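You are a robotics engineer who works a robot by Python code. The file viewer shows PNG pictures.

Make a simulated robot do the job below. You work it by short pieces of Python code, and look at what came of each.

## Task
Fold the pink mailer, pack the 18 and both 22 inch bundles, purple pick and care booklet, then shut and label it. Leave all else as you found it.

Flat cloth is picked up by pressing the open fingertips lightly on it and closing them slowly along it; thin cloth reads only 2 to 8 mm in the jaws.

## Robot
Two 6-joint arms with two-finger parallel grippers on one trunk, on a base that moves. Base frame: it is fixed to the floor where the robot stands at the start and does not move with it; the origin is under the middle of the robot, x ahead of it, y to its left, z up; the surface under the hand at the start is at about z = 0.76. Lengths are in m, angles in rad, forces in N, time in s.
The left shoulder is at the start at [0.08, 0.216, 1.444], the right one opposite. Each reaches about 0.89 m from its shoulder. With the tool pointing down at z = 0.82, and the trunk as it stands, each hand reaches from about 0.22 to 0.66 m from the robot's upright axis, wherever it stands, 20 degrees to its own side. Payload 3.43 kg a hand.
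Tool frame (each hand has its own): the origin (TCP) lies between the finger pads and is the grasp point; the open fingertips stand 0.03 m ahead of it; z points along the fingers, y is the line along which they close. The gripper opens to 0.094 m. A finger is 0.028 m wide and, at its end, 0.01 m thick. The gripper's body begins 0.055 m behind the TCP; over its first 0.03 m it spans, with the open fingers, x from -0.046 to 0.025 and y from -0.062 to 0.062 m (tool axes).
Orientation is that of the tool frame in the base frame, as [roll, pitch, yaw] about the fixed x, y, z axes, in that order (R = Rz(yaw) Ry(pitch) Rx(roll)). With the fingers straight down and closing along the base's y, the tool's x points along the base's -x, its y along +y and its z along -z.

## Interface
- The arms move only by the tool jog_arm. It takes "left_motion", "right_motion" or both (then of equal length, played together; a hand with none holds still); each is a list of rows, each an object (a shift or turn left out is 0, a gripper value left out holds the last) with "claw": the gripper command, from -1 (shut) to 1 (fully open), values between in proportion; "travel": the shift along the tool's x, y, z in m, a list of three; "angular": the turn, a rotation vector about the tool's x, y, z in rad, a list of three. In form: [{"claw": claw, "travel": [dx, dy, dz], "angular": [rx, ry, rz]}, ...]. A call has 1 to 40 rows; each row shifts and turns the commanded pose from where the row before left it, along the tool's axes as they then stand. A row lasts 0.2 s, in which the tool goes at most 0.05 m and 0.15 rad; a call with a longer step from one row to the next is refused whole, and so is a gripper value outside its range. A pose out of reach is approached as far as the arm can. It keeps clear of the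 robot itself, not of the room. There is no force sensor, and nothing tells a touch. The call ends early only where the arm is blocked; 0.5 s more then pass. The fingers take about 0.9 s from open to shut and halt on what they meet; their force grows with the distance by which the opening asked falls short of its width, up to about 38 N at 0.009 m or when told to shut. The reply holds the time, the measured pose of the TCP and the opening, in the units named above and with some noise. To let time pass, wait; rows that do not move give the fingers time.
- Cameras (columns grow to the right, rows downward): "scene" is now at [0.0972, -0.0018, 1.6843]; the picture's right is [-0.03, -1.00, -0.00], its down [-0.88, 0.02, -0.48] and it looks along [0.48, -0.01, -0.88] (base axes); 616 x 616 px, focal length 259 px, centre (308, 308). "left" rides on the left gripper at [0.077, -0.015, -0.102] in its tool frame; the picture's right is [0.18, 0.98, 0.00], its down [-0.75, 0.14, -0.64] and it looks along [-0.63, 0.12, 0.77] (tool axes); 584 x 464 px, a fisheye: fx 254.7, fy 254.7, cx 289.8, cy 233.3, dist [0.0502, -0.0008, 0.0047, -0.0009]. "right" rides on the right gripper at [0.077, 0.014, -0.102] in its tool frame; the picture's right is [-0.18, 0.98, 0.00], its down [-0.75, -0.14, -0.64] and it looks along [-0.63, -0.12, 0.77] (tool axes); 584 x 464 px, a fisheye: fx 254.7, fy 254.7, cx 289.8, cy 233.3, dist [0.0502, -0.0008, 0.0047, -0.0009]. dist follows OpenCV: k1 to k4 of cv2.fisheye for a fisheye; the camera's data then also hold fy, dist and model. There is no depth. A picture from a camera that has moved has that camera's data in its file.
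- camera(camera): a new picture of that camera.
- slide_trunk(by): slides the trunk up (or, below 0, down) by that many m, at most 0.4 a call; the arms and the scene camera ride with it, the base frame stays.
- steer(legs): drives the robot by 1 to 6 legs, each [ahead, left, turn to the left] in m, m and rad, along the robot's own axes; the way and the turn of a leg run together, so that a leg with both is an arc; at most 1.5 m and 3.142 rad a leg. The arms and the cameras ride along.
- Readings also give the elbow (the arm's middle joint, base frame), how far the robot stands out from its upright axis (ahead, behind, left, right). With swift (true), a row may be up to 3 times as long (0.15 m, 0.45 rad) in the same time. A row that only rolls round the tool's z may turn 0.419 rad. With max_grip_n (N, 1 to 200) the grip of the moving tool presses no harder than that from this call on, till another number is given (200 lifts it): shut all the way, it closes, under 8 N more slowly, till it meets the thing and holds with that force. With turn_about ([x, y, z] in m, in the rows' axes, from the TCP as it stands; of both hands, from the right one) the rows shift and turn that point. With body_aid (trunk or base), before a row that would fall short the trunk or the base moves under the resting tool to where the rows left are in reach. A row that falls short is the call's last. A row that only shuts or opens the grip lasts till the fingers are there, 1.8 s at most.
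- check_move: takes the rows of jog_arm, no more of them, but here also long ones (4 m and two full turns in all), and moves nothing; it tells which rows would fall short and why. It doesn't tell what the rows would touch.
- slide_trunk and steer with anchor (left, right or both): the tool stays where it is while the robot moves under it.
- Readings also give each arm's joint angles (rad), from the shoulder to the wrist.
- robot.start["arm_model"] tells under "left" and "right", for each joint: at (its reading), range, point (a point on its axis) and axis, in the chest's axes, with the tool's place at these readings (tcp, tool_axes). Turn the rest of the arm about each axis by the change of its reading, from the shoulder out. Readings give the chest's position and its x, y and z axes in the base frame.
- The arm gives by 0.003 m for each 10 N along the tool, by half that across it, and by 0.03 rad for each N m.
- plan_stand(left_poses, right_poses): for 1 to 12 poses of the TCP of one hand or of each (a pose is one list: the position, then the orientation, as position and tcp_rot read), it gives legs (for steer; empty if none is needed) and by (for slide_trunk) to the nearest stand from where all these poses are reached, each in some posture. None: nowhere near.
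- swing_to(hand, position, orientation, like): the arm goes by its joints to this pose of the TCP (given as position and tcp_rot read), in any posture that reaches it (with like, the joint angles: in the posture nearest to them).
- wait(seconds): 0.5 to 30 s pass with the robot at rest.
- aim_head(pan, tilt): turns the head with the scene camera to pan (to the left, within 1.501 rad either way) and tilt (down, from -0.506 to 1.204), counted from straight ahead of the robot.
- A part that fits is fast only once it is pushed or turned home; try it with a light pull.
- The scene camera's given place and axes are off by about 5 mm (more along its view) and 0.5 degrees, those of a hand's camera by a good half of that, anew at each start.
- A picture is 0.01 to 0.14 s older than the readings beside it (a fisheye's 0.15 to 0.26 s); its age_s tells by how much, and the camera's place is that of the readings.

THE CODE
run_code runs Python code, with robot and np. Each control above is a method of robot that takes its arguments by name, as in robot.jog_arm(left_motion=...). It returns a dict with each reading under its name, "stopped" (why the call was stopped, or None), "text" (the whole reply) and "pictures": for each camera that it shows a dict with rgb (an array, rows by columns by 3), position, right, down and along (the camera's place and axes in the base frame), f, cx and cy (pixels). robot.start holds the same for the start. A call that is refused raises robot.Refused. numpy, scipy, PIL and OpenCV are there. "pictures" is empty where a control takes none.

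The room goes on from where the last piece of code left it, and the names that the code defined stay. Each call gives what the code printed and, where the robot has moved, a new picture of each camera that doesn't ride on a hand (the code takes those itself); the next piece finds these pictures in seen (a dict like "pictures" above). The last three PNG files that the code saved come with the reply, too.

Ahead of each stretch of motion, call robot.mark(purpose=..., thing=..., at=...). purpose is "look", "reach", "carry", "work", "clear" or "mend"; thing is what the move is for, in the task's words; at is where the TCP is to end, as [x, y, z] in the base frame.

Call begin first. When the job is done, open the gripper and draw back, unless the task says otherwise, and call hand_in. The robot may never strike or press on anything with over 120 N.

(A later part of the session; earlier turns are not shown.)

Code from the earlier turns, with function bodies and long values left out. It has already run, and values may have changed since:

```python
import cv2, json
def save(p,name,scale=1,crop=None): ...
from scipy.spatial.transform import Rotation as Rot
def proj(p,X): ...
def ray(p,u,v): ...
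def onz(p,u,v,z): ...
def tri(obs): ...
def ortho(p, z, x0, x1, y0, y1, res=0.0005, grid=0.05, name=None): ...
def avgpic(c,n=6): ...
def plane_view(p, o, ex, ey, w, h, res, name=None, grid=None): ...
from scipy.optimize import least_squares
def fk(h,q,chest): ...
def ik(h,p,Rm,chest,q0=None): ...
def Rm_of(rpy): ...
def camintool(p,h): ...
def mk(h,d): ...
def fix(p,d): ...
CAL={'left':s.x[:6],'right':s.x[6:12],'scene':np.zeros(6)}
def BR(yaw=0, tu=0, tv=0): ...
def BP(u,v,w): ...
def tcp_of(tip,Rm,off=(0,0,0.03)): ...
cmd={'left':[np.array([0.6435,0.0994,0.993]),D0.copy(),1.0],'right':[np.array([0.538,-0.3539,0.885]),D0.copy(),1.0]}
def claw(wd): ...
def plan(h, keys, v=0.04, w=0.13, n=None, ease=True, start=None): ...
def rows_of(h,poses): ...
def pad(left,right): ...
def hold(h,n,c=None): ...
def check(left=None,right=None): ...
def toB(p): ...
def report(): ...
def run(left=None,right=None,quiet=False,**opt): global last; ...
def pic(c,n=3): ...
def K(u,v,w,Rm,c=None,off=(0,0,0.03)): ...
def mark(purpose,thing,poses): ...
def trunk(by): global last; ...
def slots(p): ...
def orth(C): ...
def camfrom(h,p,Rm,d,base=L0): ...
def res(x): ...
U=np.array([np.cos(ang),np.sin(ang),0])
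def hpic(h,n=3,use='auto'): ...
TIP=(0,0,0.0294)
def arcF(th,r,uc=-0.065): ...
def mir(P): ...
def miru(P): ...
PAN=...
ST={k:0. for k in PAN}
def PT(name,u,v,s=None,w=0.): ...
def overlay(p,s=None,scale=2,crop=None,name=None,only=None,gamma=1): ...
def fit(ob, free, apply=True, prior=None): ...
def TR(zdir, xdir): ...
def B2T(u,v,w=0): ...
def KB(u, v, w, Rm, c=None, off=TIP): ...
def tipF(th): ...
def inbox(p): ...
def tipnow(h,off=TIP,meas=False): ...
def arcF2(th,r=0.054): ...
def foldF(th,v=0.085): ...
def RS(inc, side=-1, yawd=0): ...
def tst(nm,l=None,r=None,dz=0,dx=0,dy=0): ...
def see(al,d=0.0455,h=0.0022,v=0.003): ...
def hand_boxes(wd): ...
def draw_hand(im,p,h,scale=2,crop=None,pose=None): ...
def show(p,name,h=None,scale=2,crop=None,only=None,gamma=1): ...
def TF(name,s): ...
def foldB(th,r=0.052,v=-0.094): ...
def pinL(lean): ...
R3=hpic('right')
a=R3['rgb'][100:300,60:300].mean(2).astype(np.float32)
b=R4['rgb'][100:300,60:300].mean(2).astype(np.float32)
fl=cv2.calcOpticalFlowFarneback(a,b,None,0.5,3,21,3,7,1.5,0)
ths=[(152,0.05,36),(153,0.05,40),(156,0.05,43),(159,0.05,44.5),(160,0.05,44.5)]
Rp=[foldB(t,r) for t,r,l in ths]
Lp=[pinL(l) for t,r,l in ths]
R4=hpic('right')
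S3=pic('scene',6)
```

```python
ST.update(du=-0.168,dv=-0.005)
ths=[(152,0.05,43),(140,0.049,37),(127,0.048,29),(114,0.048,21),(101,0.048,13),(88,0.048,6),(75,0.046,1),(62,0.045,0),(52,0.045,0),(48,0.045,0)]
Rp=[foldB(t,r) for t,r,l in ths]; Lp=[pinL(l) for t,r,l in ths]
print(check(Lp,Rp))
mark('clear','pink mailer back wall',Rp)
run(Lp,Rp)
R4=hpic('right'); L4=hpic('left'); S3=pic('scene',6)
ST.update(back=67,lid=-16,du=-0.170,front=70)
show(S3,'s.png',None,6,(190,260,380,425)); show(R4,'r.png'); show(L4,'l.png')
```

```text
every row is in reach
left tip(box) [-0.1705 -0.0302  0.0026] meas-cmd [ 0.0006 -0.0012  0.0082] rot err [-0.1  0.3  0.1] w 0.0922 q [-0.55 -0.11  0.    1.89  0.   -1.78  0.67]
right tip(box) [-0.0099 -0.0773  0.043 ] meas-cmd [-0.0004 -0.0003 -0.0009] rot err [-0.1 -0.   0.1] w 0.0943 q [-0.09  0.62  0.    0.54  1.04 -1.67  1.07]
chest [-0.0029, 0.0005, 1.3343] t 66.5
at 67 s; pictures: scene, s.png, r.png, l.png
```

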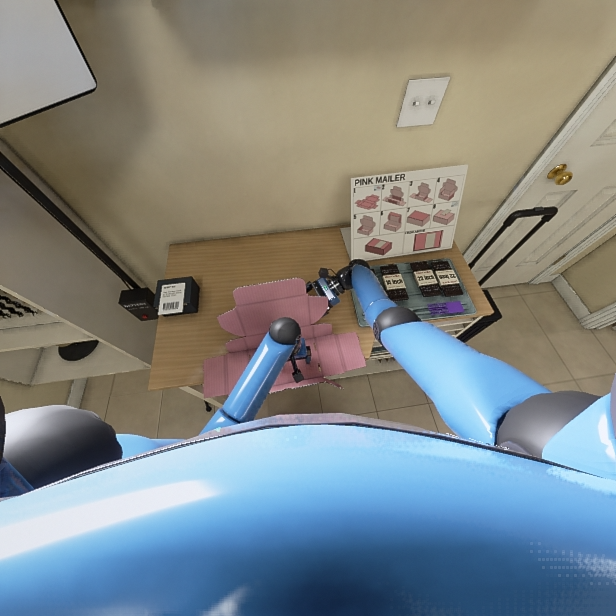

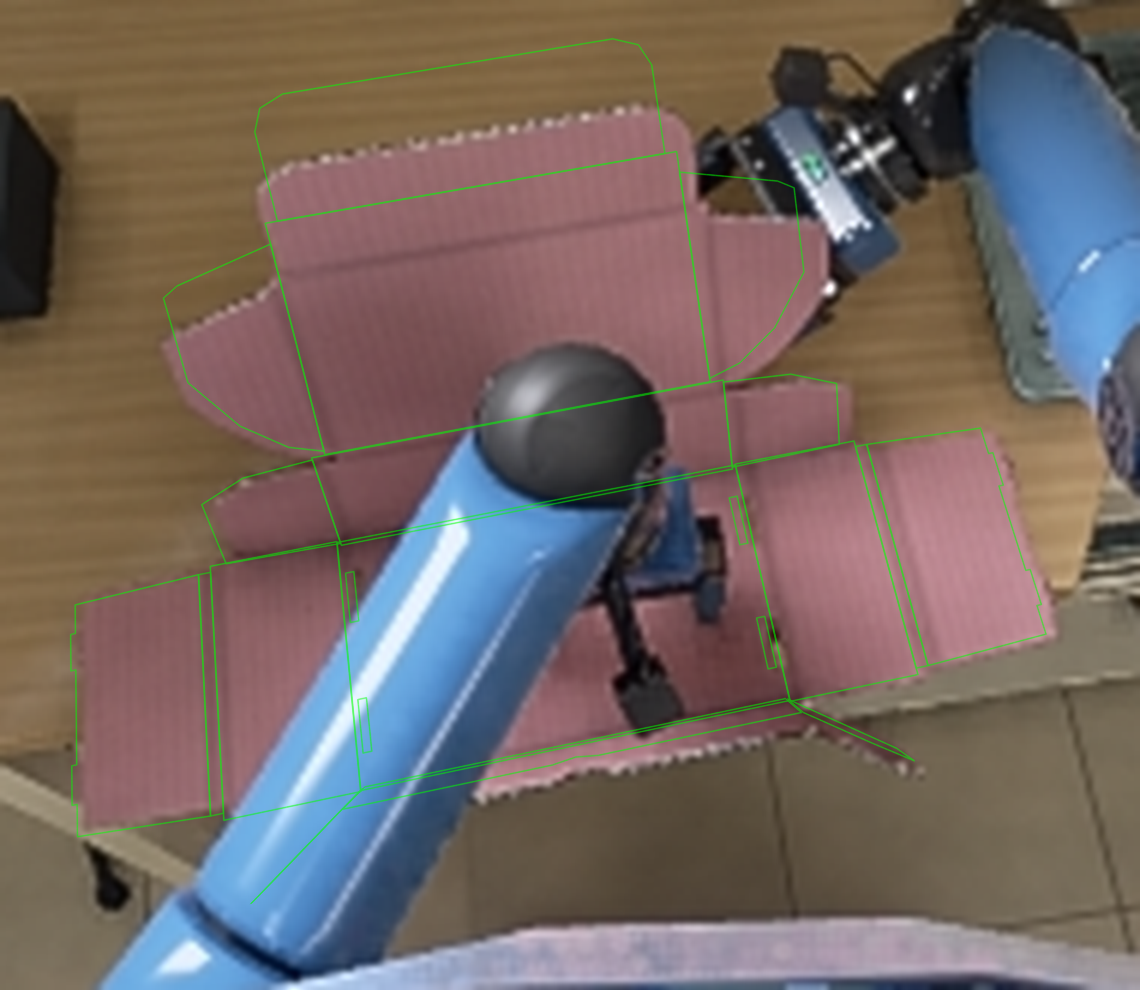

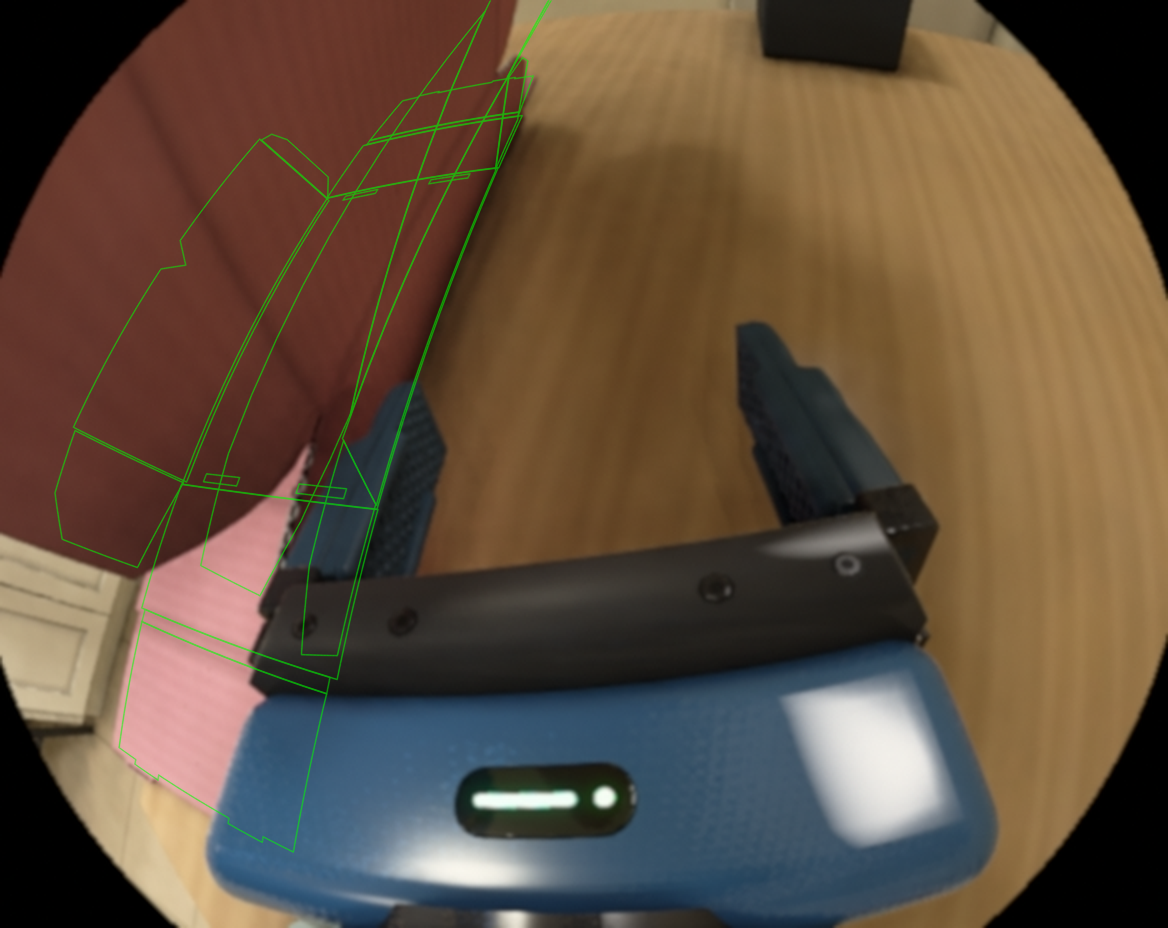

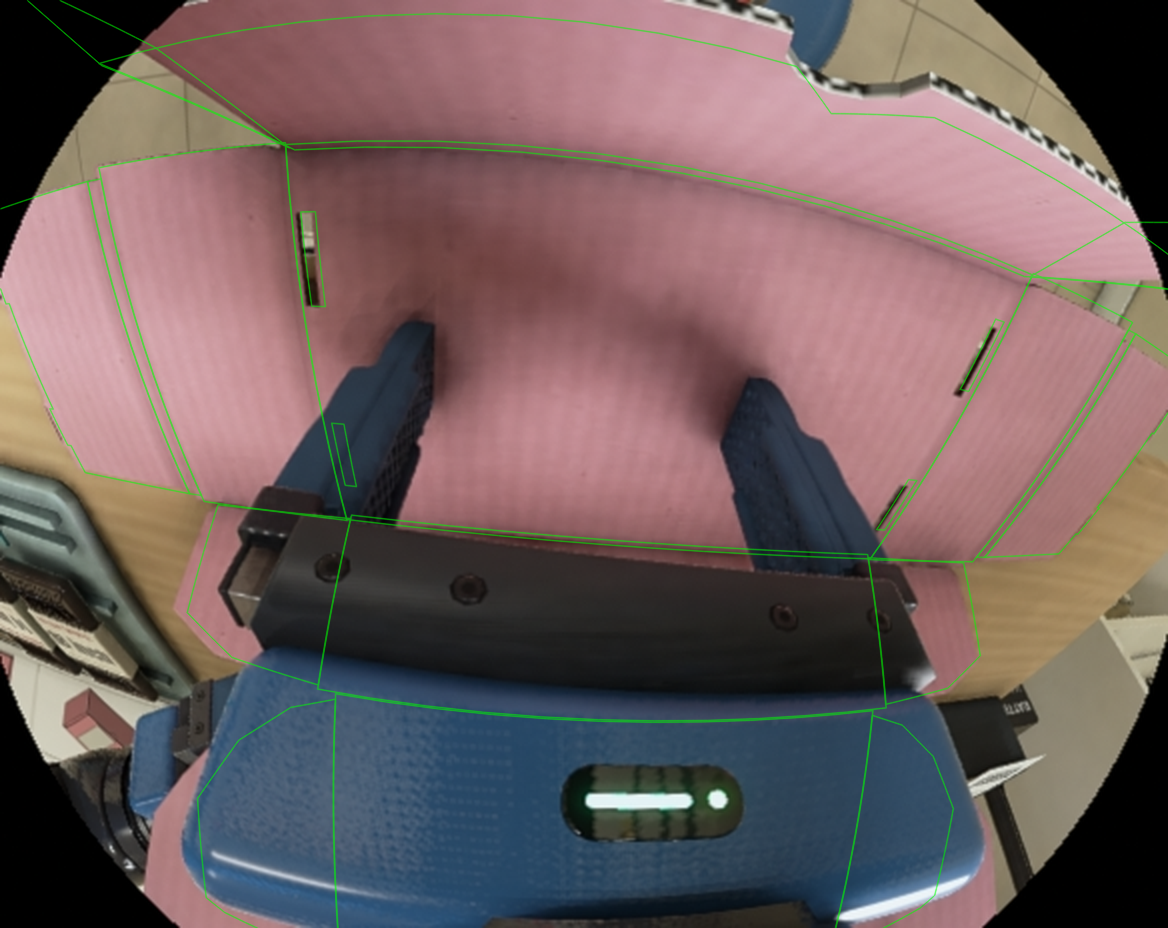

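```python
ST.update(wR=3,wL=0,tuck=0,eBR=0,eBL=0)
fit([(L4,'base',-.035,-.1067,153.5,129.5),(L4,'base',-.035,.1067,487.5,181),(L4,'base',.021,.1067,452,243),(L4,'iR',.061,-.2535,42,235.5),(L4,'front',-.135,-.011,395,15),(L4,'front',-.135,.011,466,43),(L4,'eBR',.117,-.172,87,305)],['du','dv','yaw','front','back'])
fit([(R4,'lid',.135,-.103,160,207),(R4,'wR',.189,-.16,68,289),(L4,'eBR',.117,-.172,87,305),(L4,'eBL',.117,.172,490,328)],['back','lid','eBR','wR'],apply=False)
# scene camera: refit its small turn on the flat side flaps
def rs(x):
    p=fix(S3,np.r_[0,0,0,x[0],x[1],0]); return np.concatenate([proj(p,PT(k,u,v))-[190+a/6,260+b/6] for k,u,v,a,b in [('iL',-.061,.2535,84,832),('iL',.061,.2535,80,603),('iR',-.061,-.2535,1056,634),('iR',.061,-.2535,990,428)]])
r=least_squares(rs,[0,0]); print(r.x*259,np.round(r.fun,1)); CAL['scene'][3:5]+=r.x; S3=fix(S3,np.r_[0,0,0,r.x,0])
fit([(S3,'lid',.265,.103,190+280/6,260+273/6),(S3,'lid',.265,-.103,190+703/6,260+203/6),(S3,'lid',.135,-.103,190+722/6,260+381/6),(S3,'lid',.135,.103,190+331/6,260+456/6),(R4,'lid',.135,-.103,160,207),(L4,'eBR',.117,-.172,87,305)],['back','lid'])
show(S3,'s.png',None,6,(190,260,380,425))
```

```text
{'du': -0.1685, 'dv': -0.0068, 'yaw': 2.9352, 'front': 64.415, 'back': 71.6447} res [ 0.7  1.1  0.4  0.1  0.7 -0.6 -1.8 -0.7  0.8  0.6 -1.5 -0.6  0.9 -1.3]
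{'back': 74.8495, 'lid': -5.1995, 'eBR': -2.627, 'wR': 0.1022} res [-0.3  3.3  0.3 -0.8  0.9 -1.3  1.   0.1]
[ 0.33009361 -0.53409733] [-0.1 -0.5  0.6 -0.8 -0.6  0.8 -0.2  0.6]
{'back': 74.2812, 'lid': -4.9781} res [-1.7  0.   0.1 -0.4  0.   2.2  0.5  1.3  0.7  3.5 -0.6 -2.4]
at 67 s; pictures: s.png
```

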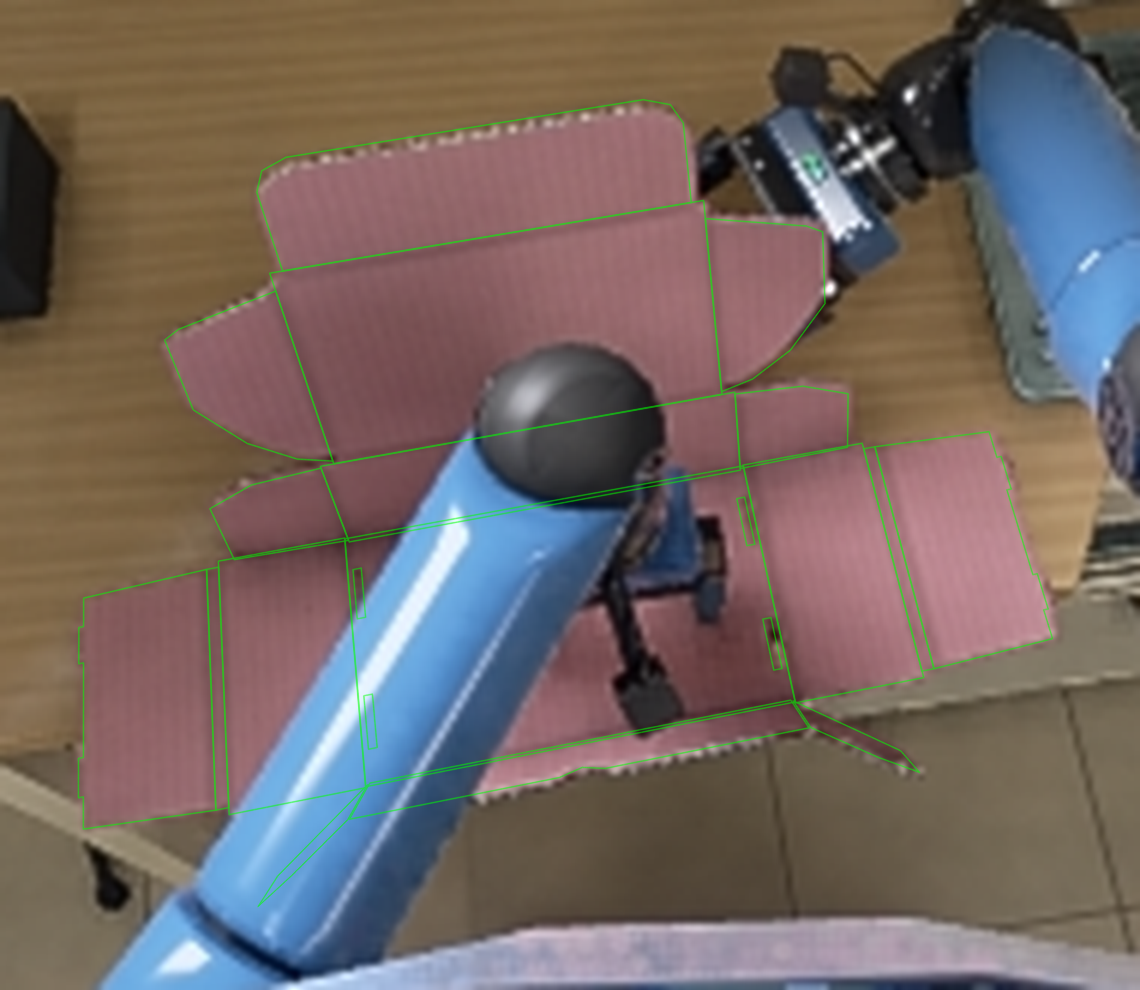

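```python
from matplotlib.path import Path as MP
```

```text
Traceback (most recent call last):
  File "code52", line 2, in <module>
    from matplotlib.path import Path as MP
ModuleNotFoundError: No module named 'matplotlib'
at 67 s; pictures: none, as the robot has not moved
```

```python
TH=0.0018
SAMP={}
for k,vv in PAN.items():
    ol=np.array(vv[3]); c=(ol*1000).astype(np.float32); pts_=[]
    for a in np.arange(ol[:,0].min(),ol[:,0].max(),0.004):
        for b in np.arange(ol[:,1].min(),ol[:,1].max(),0.004):
            if cv2.pointPolygonTest(c,(float(a*1000),float(b*1000)),False)>=0: pts_.append((a,b))
    for a,b in zip(ol,np.roll(ol,-1,0)): pts_+=list(np.linspace(a,b,int(np.linalg.norm(b-a)/0.002)+2))
    SAMP[k]=np.c_[np.array(pts_),np.full(len(pts_),-TH/2)]
def hb(h,wd):
    g=wd/2; cy=-0.015 if h=='left' else 0.0145; B={}
    for s,n in ((1,'+'),(-1,'-')):
        B['tip'+n]=((-.014,.014),sorted((s*g,s*(g+.0105))),(.008,.0295)); B['fin'+n]=((-.015,.015),sorted((s*g,s*(g+.015))),(-.055,.008))
    B['body']=((-.025,.025),(-.058,.058),(-.115,-.055)); B['bump']=((-.046,-.02),(-.03,.03),(-.10,-.055)); B['wrist']=((-.04,.04),(-.04,.04),(-.25,-.115)); B['cam']=((.065,.105),(cy-.018,cy+.018),(-.135,-.092))
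    return B
def sdbox(P,bx):
    c=np.array([sum(b)/2 for b in bx]); e=np.array([(b[1]-b[0])/2 for b in bx]); q=np.abs(P-c)-e
    return np.linalg.norm(np.maximum(q,0),axis=1)+np.minimum(q.max(1),0)
def clear(h,pose,s=None,lim=0.004,skip=()):
    s=s or ST; t,Rm,c=pose; wd=(c+1)*0.047; out={}
    for k in PAN:
        if k in skip: continue
        Rp_,tp=TF(k,s); P=(SAMP[k]@Rp_.T+tp-t)@Rm
        for n,bx in hb(h,wd).items():
            d=sdbox(P,bx).min()
            if d<lim: out[k+':'+n]=round(d*1000,1)
    return {k:float(v) for k,v in out.items()}
def hh(pl,pr):
    d=9
    for n,bx in hb('left',(pl[2]+1)*.047).items():
        G=np.stack(np.meshgrid(*[np.linspace(*b,6) for b in bx]),-1).reshape(-1,3)@pl[1].T+pl[0]; G=(G-pr[0])@pr[1]
        for m,b2 in hb('right',(pr[2]+1)*.047).items():
            x=sdbox(G,b2).min()
            if x<d: d,w=x,(n,m)
    return round(float(d),3),w
def SS(**kw): s=dict(ST); s.update(kw); return s
def touch(k,u,v,s,Rm,wd,sg,outer=True,push=0.0):
    # the end of finger sg (0: both, shut) rests on the panel at (u,v)
    Rp_,tp=TF(k,s); n=-Rp_[:,2] if outer else Rp_[:,2]; P=Rp_@np.array([u,v,-TH if outer else 0])+tp
    g=wd/2; ys=(-.0105-g,.0105+g) if sg==0 else (sg*g,sg*(g+.0105)); c=np.array([0,sum(ys)/2,.0295])
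    d=max((Rm@(c-np.array([x,y,.0295])))@n for x in(-.014,.014) for y in ys)
    return (P+n*(d-push)-Rm@c,Rm,claw(wd))
def YB(Rm): return Rot.from_euler('z',ST['yaw'],degrees=True).as_matrix()@Rm
ST.update(back=73,lid=-5,wR=0,eBR=0)
R18=YB(RS(18))
def earB(psi,phi,wd=None,re=0.035,rw=0.03,rear=None):
    s=SS(back=phi,eBR=psi)
    p=touch('eBR',0.0675+rw,-0.110-re,s,R18,0.05,-1)
    padu=inbox(p[0]+R18@np.array([0,-0.025,0.0295]))[0]
    if wd is None: wd=rear-padu
    return touch('eBR',0.0675+rw,-0.110-re,s,R18,wd,-1),s
seqB=[(0,73,.05,.042),(15,73,.05,.042),(32,73,.05,.041),(50,73,.052,.04),(68,73,.056,.039),(85,73,.06,.038),(100,74,None,.037,.088),(114,78,None,.036,.082),(127,83,None,.035,.0755),(139,88,None,.034,.070),(150,90,None,.033,.0675),(159,90,None,.032,.0675),(166,90,None,.031,.0675),(171,90,None,.03,.0675)]
pinP=KB(-0.002,0.05,-0.005,BR(),1)
EB=[]
for q in seqB:
    p,s=earB(q[0],q[1],q[2],q[3],rear=q[4] if len(q)>4 else None); EB.append(p)
    print(q[:2],np.round(inbox(p[0]+p[1]@np.array(TIP)),3),round((p[2]+1)*.047,4),clear('right',p,s),hh(pinP,p))
```

```text
(0, 73) [ 0.115 -0.152  0.024] 0.05 {'eBR:tip-': -0.4, 'eBR:fin-': -3.0} (0.151, ('fin-', 'tip-'))
(15, 73) [ 0.105 -0.153  0.027] 0.05 {'eBR:tip-': 1.2, 'eBR:fin-': 0.1} (0.148, ('fin-', 'tip-'))
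(32, 73) [ 0.094 -0.15   0.031] 0.05 {'eBR:tip-': 1.0} (0.141, ('fin-', 'tip-'))
(50, 73) [ 0.084 -0.143  0.034] 0.052 {'eBR:tip-': 2.0} (0.131, ('fin-', 'tip-'))
(68, 73) [ 0.078 -0.132  0.037] 0.056 {'eBR:tip-': 1.0} (0.118, ('fin-', 'tip-'))
(85, 73) [ 0.076 -0.118  0.038] 0.06 {'eBR:tip-': 1.0} (0.104, ('fin-', 'tip-'))
(100, 74) [ 0.067 -0.108  0.037] 0.0428 {'eBR:tip-': 1.8} (0.094, ('fin-', 'tip-'))
(114, 78) [ 0.063 -0.1    0.035] 0.0371 {'back:tip+': 3.8, 'eBR:tip+': 2.5, 'eBR:tip-': 1.6} (0.086, ('fin-', 'tip-'))
(127, 83) [ 0.06  -0.094  0.032] 0.0302 {'back:tip+': 2.4, 'back:fin+': 2.2, 'eBR:tip+': 0.9, 'eBR:fin+': 0.9, 'eBR:tip-': 1.3} (0.08, ('fin-', 'tip-'))
(139, 88) [ 0.058 -0.089  0.029] 0.0234 {'back:tip+': 1.7, 'back:fin+': 1.5, 'eBR:tip+': 0.5, 'eBR:fin+': -0.0, 'eBR:tip-': 1.3} (0.076, ('fin-', 'tip-'))
(150, 90) [ 0.059 -0.085  0.028] 0.0171 {'back:tip+': 0.9, 'back:fin+': 0.9, 'eBR:tip+': 0.2, 'eBR:fin+': -0.8, 'eBR:tip-': 1.2} (0.074, ('fin-', 'tip-'))
(159, 90) [ 0.061 -0.083  0.028] 0.0122 {'back:tip+': 0.9, 'back:fin+': 0.9, 'eBR:tip+': 1.2, 'eBR:fin+': -0.8, 'eBR:tip-': 1.2} (0.073, ('fin-', 'tip-'))
(166, 90) [ 0.063 -0.082  0.028] 0.0082 {'back:tip+': 0.9, 'back:fin+': 0.9, 'eBR:tip+': 0.6, 'eBR:fin+': -0.9, 'eBR:tip-': 1.2} (0.074, ('fin-', 'tip-'))
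(171, 90) [ 0.065 -0.081  0.028] 0.0052 {'back:tip+': 0.9, 'back:fin+': 0.9, 'eBR:tip+': 0.0, 'eBR:fin+': -0.9, 'eBR:tip-': 1.4} (0.076, ('fin-', 'tip-'))
at 67 s; pictures: none, as the robot has not moved
```

```python
p0=(EB[0][0]+YB(np.eye(3))@(U*0.007),EB[0][1],EB[0][2])
Rp=plan('right',[KB(0.106,-0.125,0.034,RS(21,yawd=-6),claw(0.072),(0,-0.041,0.0294)),p0],n=8)
Lp=plan('left',[KB(-0.003,-0.02,0.007,BR(yaw=-2),1),KB(-0.002,0.046,0.008,BR(),1),KB(-0.002,0.05,-0.0045,BR(),1)],n=8)
for p in Rp[::2]: print(clear('right',p))
print(check(Lp,Rp+EB))
mark('reach','pink mailer rear right ear',Rp)
run(Lp,Rp)
mark('work','pink mailer rear right ear',EB)
run(right=EB[:6])
R4=hpic('right'); L4=hpic('left'); ST.update(eBR=85); show(R4,'r.png'); show(L4,'l.png')
```

```text
{}
{}
{}
{'eBR:fin-': 3.2}
every row is in reach
left tip(box) [-0.1729  0.0401  0.0009] meas-cmd [ 0.0001 -0.0029  0.006 ] rot err [-0.1 -0.2  0.1] w 0.0921 q [-0.35 -0.23  0.    1.99  0.   -1.76  0.52]
right tip(box) [-0.0388 -0.1517  0.0228] meas-cmd [ 0.      0.0002 -0.0014] rot err [ 0.1 -0.3 -0. ] w 0.0504 q [ 0.13  0.4   0.    0.76  1.16 -1.7   1.08]
chest [-0.0015, -0.0021, 1.3337] t 69.7
left tip(box) [-0.1729  0.0402  0.0009] meas-cmd [ 0.0001 -0.0028  0.006 ] rot err [-0.1 -0.2  0.1] w 0.0921 q [-0.35 -0.23  0.    1.99  0.   -1.76  0.52]
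right tip(box) [-0.0879 -0.1212  0.0364] meas-cmd [-0.0013 -0.0005 -0.0011] rot err [-0.2 -0.3 -0.2] w 0.0605 q [ 0.08  0.17  0.    1.15  1.2  -1.72  1.25]
chest [-0.0016, -0.002, 1.3337] t 71.2
at 71 s; pictures: scene, r.png, l.png
```

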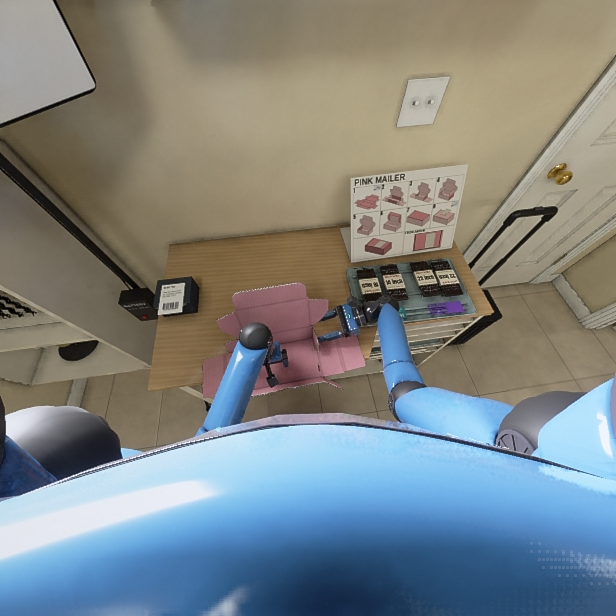

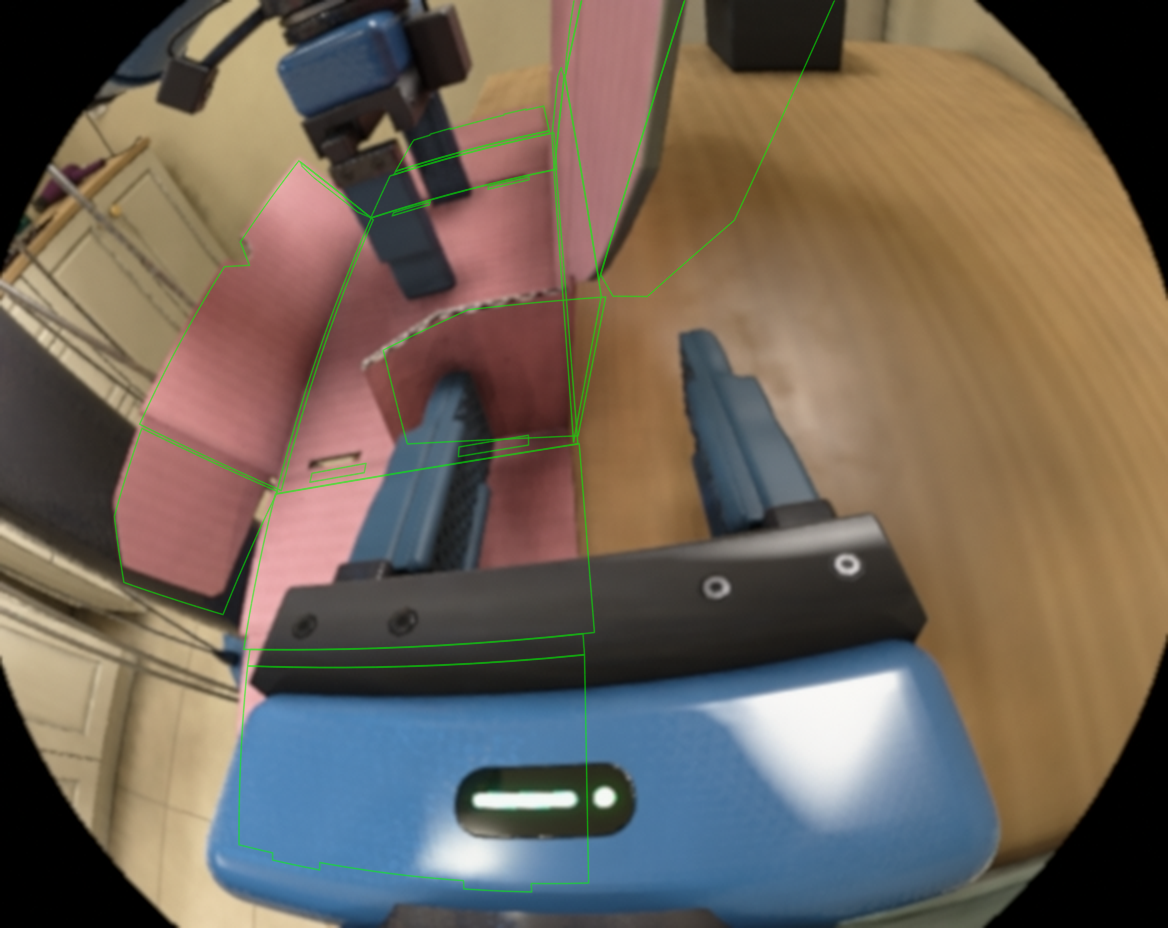

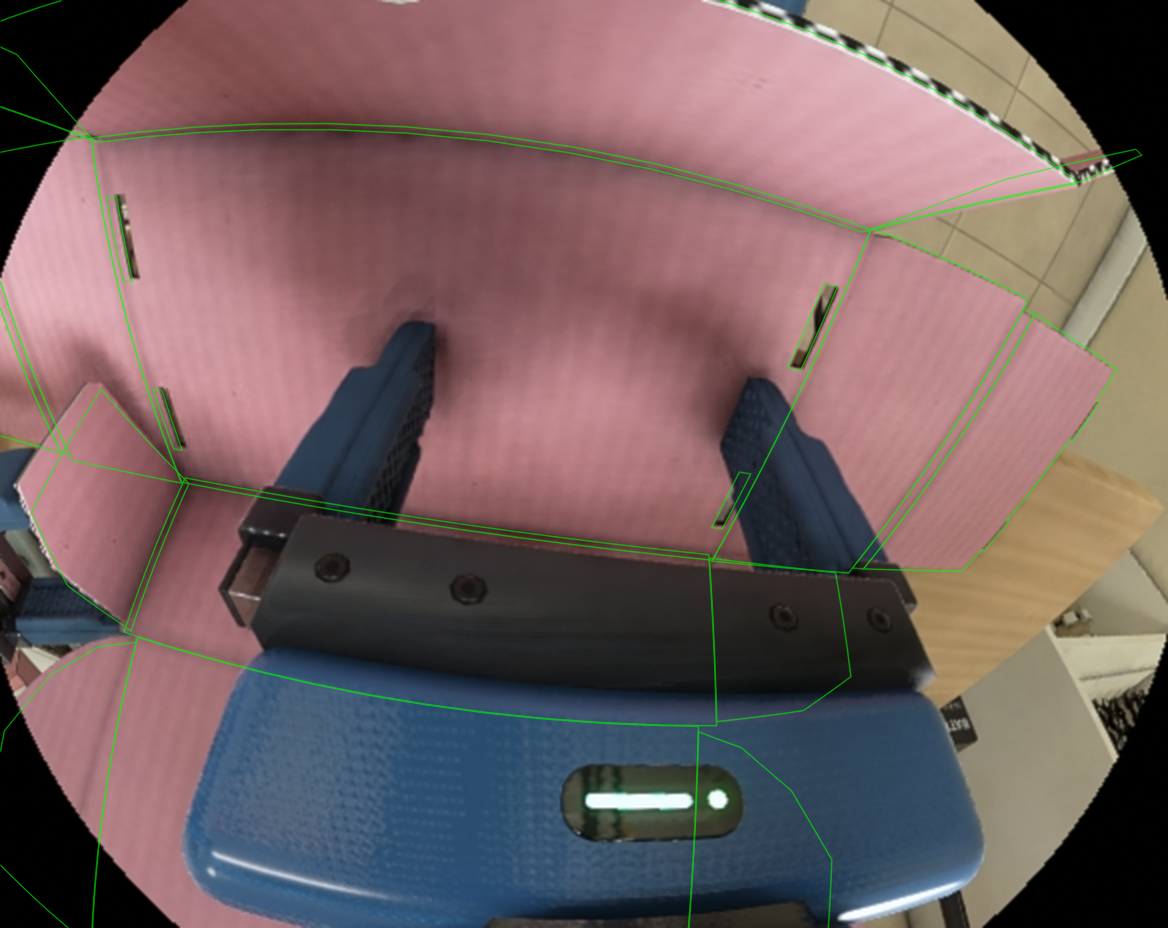

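```python
ST['dv']+=0.0015
seqB=[(98,77,None,.037,.088),(110,79,None,.036,.082),(122,83,None,.035,.0765),(134,86,None,.034,.072),(145,88,None,.033,.0695),(155,88,None,.032,.0695),(163,88,None,.031,.0695),(169,88,None,.03,.0695),(170,88,None,.03,.0695)]
EB2=[earB(q[0],q[1],q[2],q[3],rear=q[4])[0] for q in seqB]
def lead(P,k=1): return [(p[0],p[1],P[min(i+k,len(P)-1)][2]) for i,p in enumerate(P)]
run(right=lead([tuple(cmd['right'])]+EB2))
R4=hpic('right'); L4=hpic('left'); ST.update(eBR=168,back=88); show(R4,'r.png'); show(L4,'l.png')
```

```text
left tip(box) [-0.1724  0.0407  0.0019] meas-cmd [ 0.0004 -0.0023  0.007 ] rot err [ 0.1 -0.3  0.6] w 0.0921 q [-0.34 -0.23  0.    2.    0.   -1.76  0.52]
right tip(box) [-0.0985 -0.0875  0.0287] meas-cmd [-0.0004 -0.0048  0.0001] rot err [0.4 0.  0.1] w 0.0065 q [ 0.    0.14  0.    1.17  1.23 -1.65  1.26]
chest [-0.0018, -0.0027, 1.3344] t 73.9
at 74 s; pictures: scene, r.png, l.png
```

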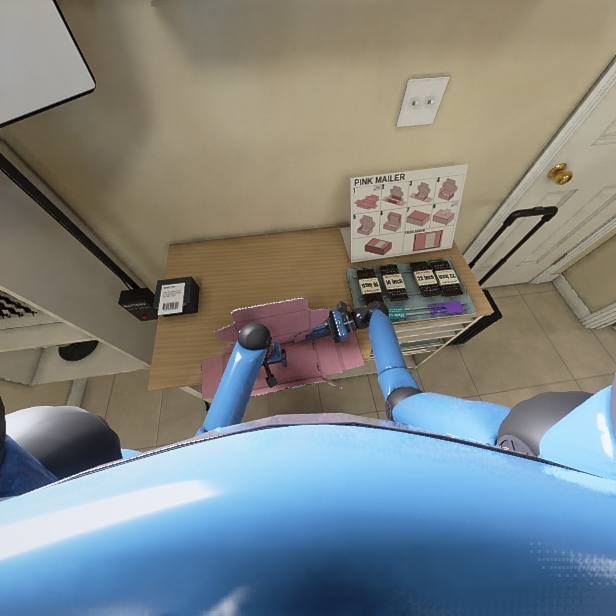

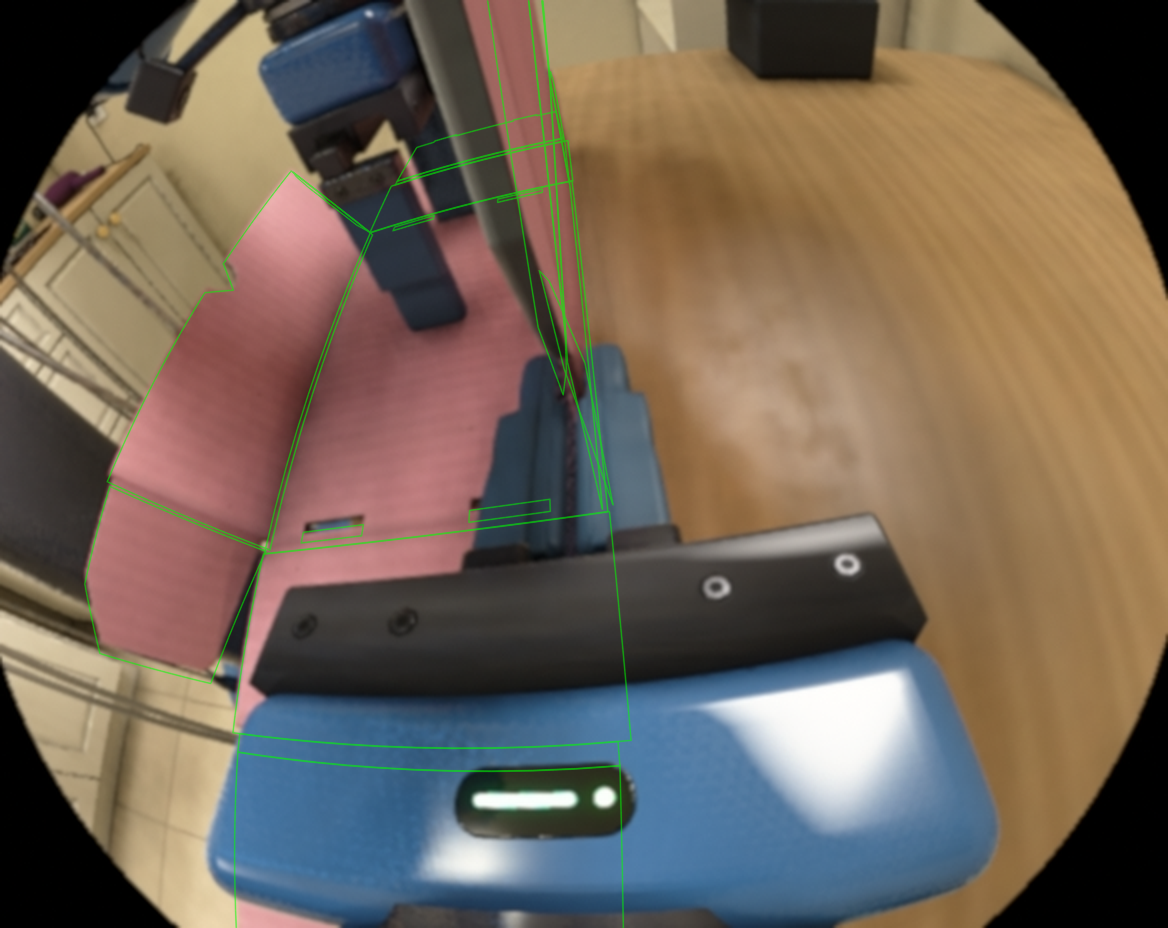

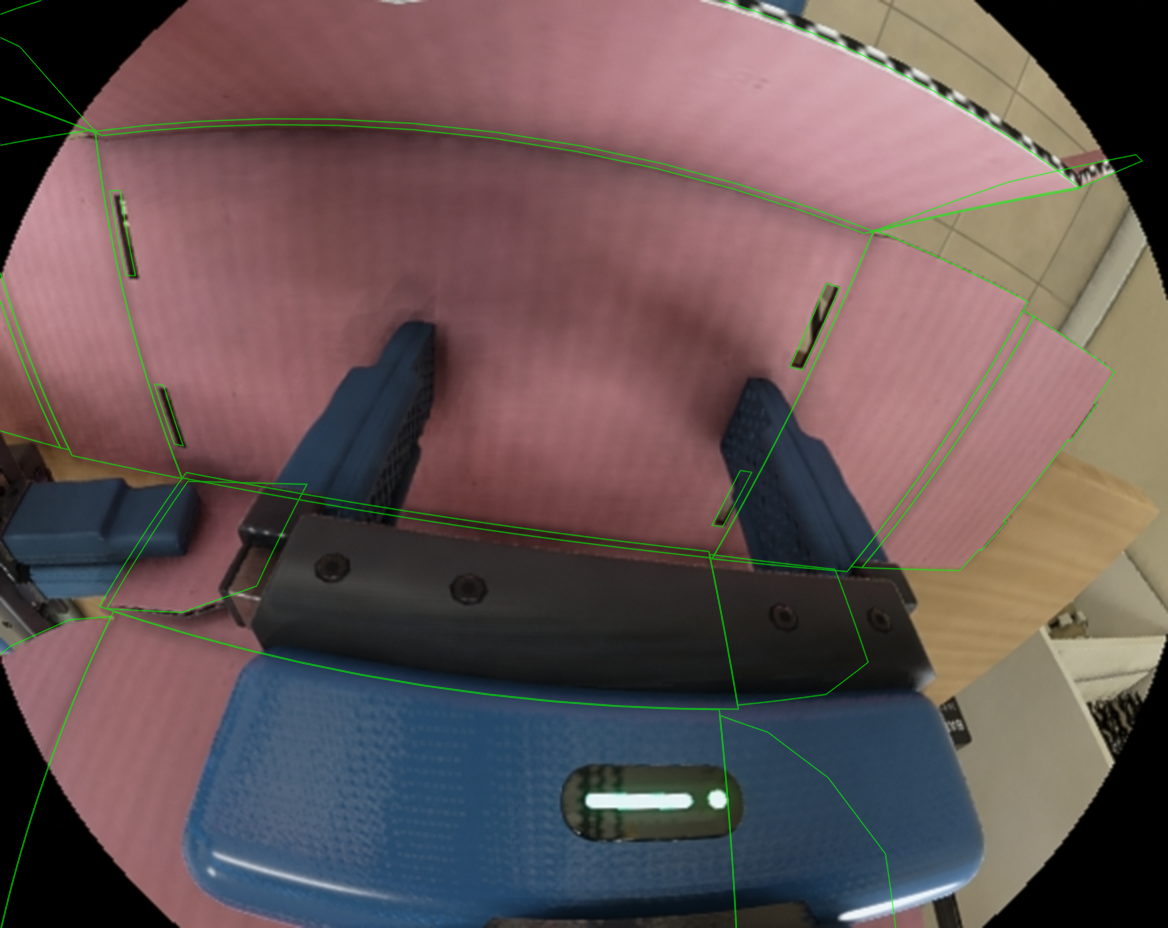

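```python
seqB=[(163,88,None,.031,.0695),(150,88,None,.032,.0695),(136,87,None,.034,.071),(122,86,None,.035,.072),(108,85,None,.036,.074),(94,80,None,.037,.082),(78,75,.056,.039),(60,73,.056,.04),(48,73,.056,.04)]
EB3=[earB(q[0],q[1],q[2],q[3],rear=q[4] if len(q)>4 else None)[0] for q in seqB]
mark('clear','pink mailer rear right ear',EB3)
run(right=lead([tuple(cmd['right'])]+EB3))
R4=hpic('right'); L4=hpic('left'); ST.update(eBR=85,back=73); show(R4,'r.png'); show(L4,'l.png')
```

```text
left tip(box) [-0.1723  0.0409  0.0019] meas-cmd [ 0.0005 -0.0021  0.007 ] rot err [ 0.1 -0.3  0.6] w 0.0921 q [-0.35 -0.23  0.    2.   -0.   -1.76  0.53]
right tip(box) [-0.073  -0.1423  0.0317] meas-cmd [ 0.0012  0.0015 -0.002 ] rot err [ 0.2 -0.2  0. ] w 0.0557 q [ 0.13  0.24  0.    1.04  1.18 -1.75  1.2 ]
chest [-0.0024, -0.0007, 1.3348] t 76.3
at 76 s; pictures: scene, r.png, l.png
```

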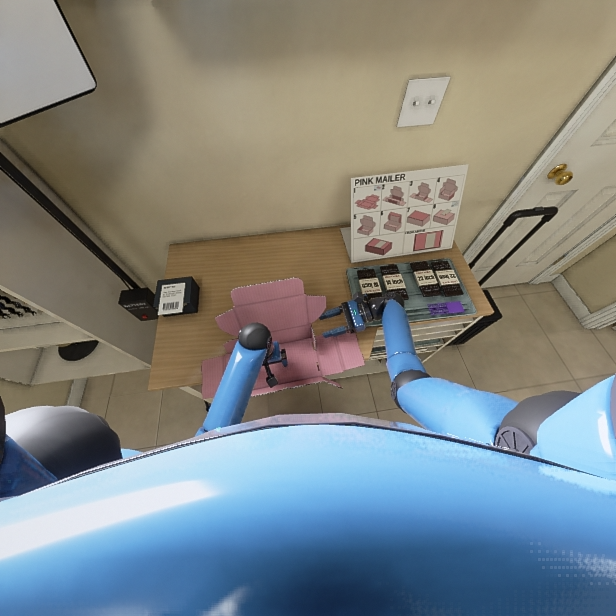

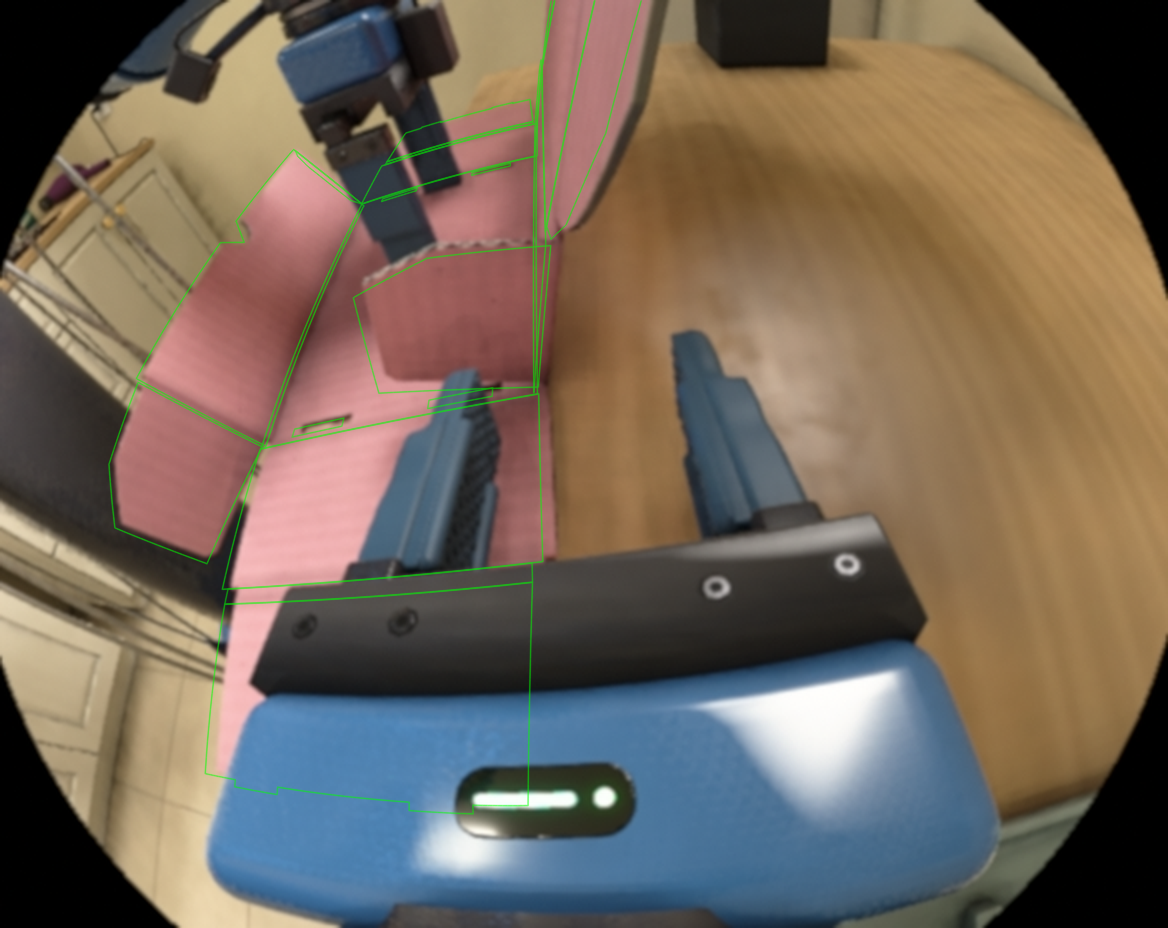

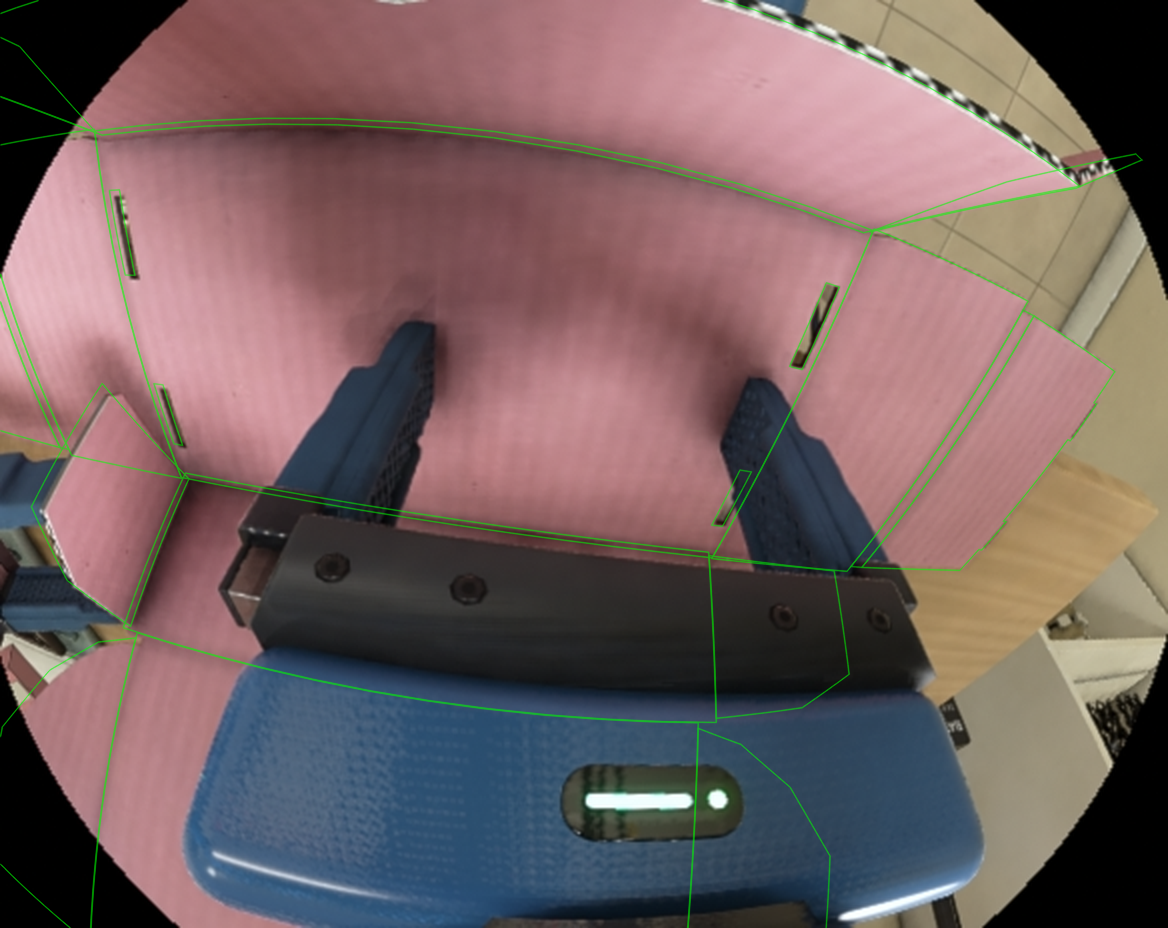

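```python
fit([(L4,'base',-.035,-.1067,63.5,118.5),(L4,'base',.035,-.1067,86.5,209),(L4,'base',-.035,.1067,407.5,163.5),(L4,'iL',-.061,.2535,557.5,185),(R4,'base',-.035,-.1067,163,211.5),(R4,'oR',.068,-.181,277.5,278.5),(R4,'eBR',.117,-.172,182,144),(L4,'eBR',.117,-.172,24,256),(R4,'front',-.135,-.11,70,190),(R4,'eFR',-.117,-.172,58,262),(R4,'eFR',-.0705,-.172,105,278),(R4,'back',.135,-.11,281,120)],['du','dv','yaw','back','eBR','front','eFR'])
R18=YB(RS(18))
def earF(psi,phi,wd=None,re=0.035,front=None,rw=0.03):
    s=SS(front=phi,eFR=psi)
    p=touch('eFR',-0.0675-rw,-0.110-re,s,R18,0.05,1)
    padu=inbox(p[0]+R18@np.array([0,0.025,0.0295]))[0]
    if wd is None: wd=padu-front
    return touch('eFR',-0.0675-rw,-0.110-re,s,R18,wd,1),s
f0=ST['front']
seqF=[(-58,f0,.02,.045),(-38,f0,.02,.044),(-18,f0,.024,.043),(2,f0,.03,.042),(22,f0,.036,.042),(42,f0,.043,.041),(61,f0+2,.05,.04),(79,f0+4,.056,.038),(95,70,None,.037,-.096),(109,74,None,.036,-.087),(122,80,None,.035,-.079),(134,85,None,.034,-.073),(145,88,None,.033,-.0695),(155,88,None,.032,-.0695),(163,88,None,.031,-.0695),(168,88,None,.03,-.0695),(169,88,None,.03,-.0695)]
EF=[]
for q in seqF:
    p,s=earF(*q); EF.append(p)
    if q[0]<-40: s=ST
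    print(q[:2],np.round(inbox(p[0]+p[1]@np.array(TIP)),3),round((p[2]+1)*.047,4),clear('right',p,s,0.002),hh(cmd['left'],p)[0])
app=plan('right',[KB(0.06,-0.172,0.036,RS(18),claw(0.045)),KB(-0.05,-0.185,0.034,RS(18),claw(0.025)),KB(-0.135,-0.18,0.02,RS(18),claw(0.02)),KB(-0.145,-0.155,0.012,RS(18),claw(0.02))],v=0.03)
print([clear('right',p,None,0.008) for p in app]); print(check(None,app+EF))
```

```text
{'du': -0.1671, 'dv': -0.0045, 'yaw': 3.5564, 'back': 72.7812, 'eBR': 88.3453, 'front': 64.4783, 'eFR': -42.1253} res [-1.4  2.4 -0.2  1.8 -0.1  1.   0.8 -0.5 -1.9  1.4 -0.9 -0.6 -0.1 -1.
 -1.6  2.4 -0.2 -1.3  1.7 -0.6 -0.1  1.  -3.4 -0.2]
(-58, 64.47826153117755) [-0.132 -0.131  0.008] 0.02 {'eFR:tip+': -2.4, 'eFR:fin+': -3.1} 0.146
(-38, 64.47826153117755) [-0.124 -0.141  0.012] 0.02 {'eFR:tip+': -5.2} 0.149
(-18, 64.47826153117755) [-0.117 -0.148  0.016] 0.024 {'eFR:tip+': -4.7, 'eFR:fin+': -2.3} 0.15
(2, 64.47826153117755) [-0.109 -0.152  0.021] 0.03 {'eFR:tip+': -0.1, 'eFR:fin+': -2.6} 0.149
(22, 64.47826153117755) [-0.099 -0.153  0.028] 0.036 {'eFR:tip+': 1.7} 0.144
(42, 64.47826153117755) [-0.09  -0.148  0.034] 0.043 {} 0.135
(61, 66.47826153117755) [-0.082 -0.137  0.038] 0.05 {'eFR:tip+': 1.8} 0.122
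(79, 68.47826153117755) [-0.078 -0.123  0.039] 0.056 {'eFR:tip+': 1.6} 0.107
(95, 70) [-0.072 -0.111  0.039] 0.048 {'eFR:tip+': 1.4} 0.095
(109, 74) [-0.067 -0.103  0.037] 0.0401 {'eFR:tip+': 1.9} 0.086
(122, 80) [-0.063 -0.096  0.033] 0.033 {'eFR:tip+': 1.3, 'eFR:tip-': 1.6} 0.079
(134, 85) [-0.06  -0.091  0.031] 0.0261 {'front:tip-': 1.9, 'front:fin-': 1.7, 'eFR:tip+': 1.2, 'eFR:tip-': 1.0, 'eFR:fin-': 0.1} 0.074
(145, 88) [-0.06  -0.087  0.029] 0.0199 {'front:tip-': 1.2, 'front:fin-': 1.0, 'eFR:tip+': 1.3, 'eFR:tip-': 0.3, 'eFR:fin-': -0.6} 0.071
(155, 88) [-0.062 -0.084  0.029] 0.0148 {'front:tip-': 1.2, 'front:fin-': 1.0, 'eFR:tip+': 1.2, 'eFR:tip-': 1.1, 'eFR:fin-': -0.6} 0.07
(163, 88) [-0.064 -0.082  0.029] 0.0103 {'front:tip-': 1.2, 'front:fin-': 1.0, 'eFR:tip+': 1.2, 'eFR:tip-': 1.8, 'eFR:fin-': -0.8} 0.07
(168, 88) [-0.066 -0.082  0.029] 0.0074 {'front:tip-': 1.2, 'front:fin-': 1.0, 'eFR:tip+': 1.2, 'eFR:tip-': 1.3, 'eFR:fin-': -0.8} 0.071
(169, 88) [-0.066 -0.082  0.029] 0.0068 {'front:tip-': 1.2, 'front:fin-': 1.0, 'eFR:tip+': 1.2, 'eFR:tip-': 1.2, 'eFR:fin-': -0.8} 0.072
[{}, {}, {}, {}, {}, {}, {}, {}, {}, {'eFR:tip+': 5.2}, {'eFR:tip+': -1.3}]
right hand would fall short: row 7, 8, 9 (row 7: joint 5 at its end (1 is at the shoulder); short by 0.024 m and 0.0 rad; another posture of the arm reaches the last pose; with body_aid the robot looks for a place from which the rows are in reach)
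at 76 s; pictures: scene
```

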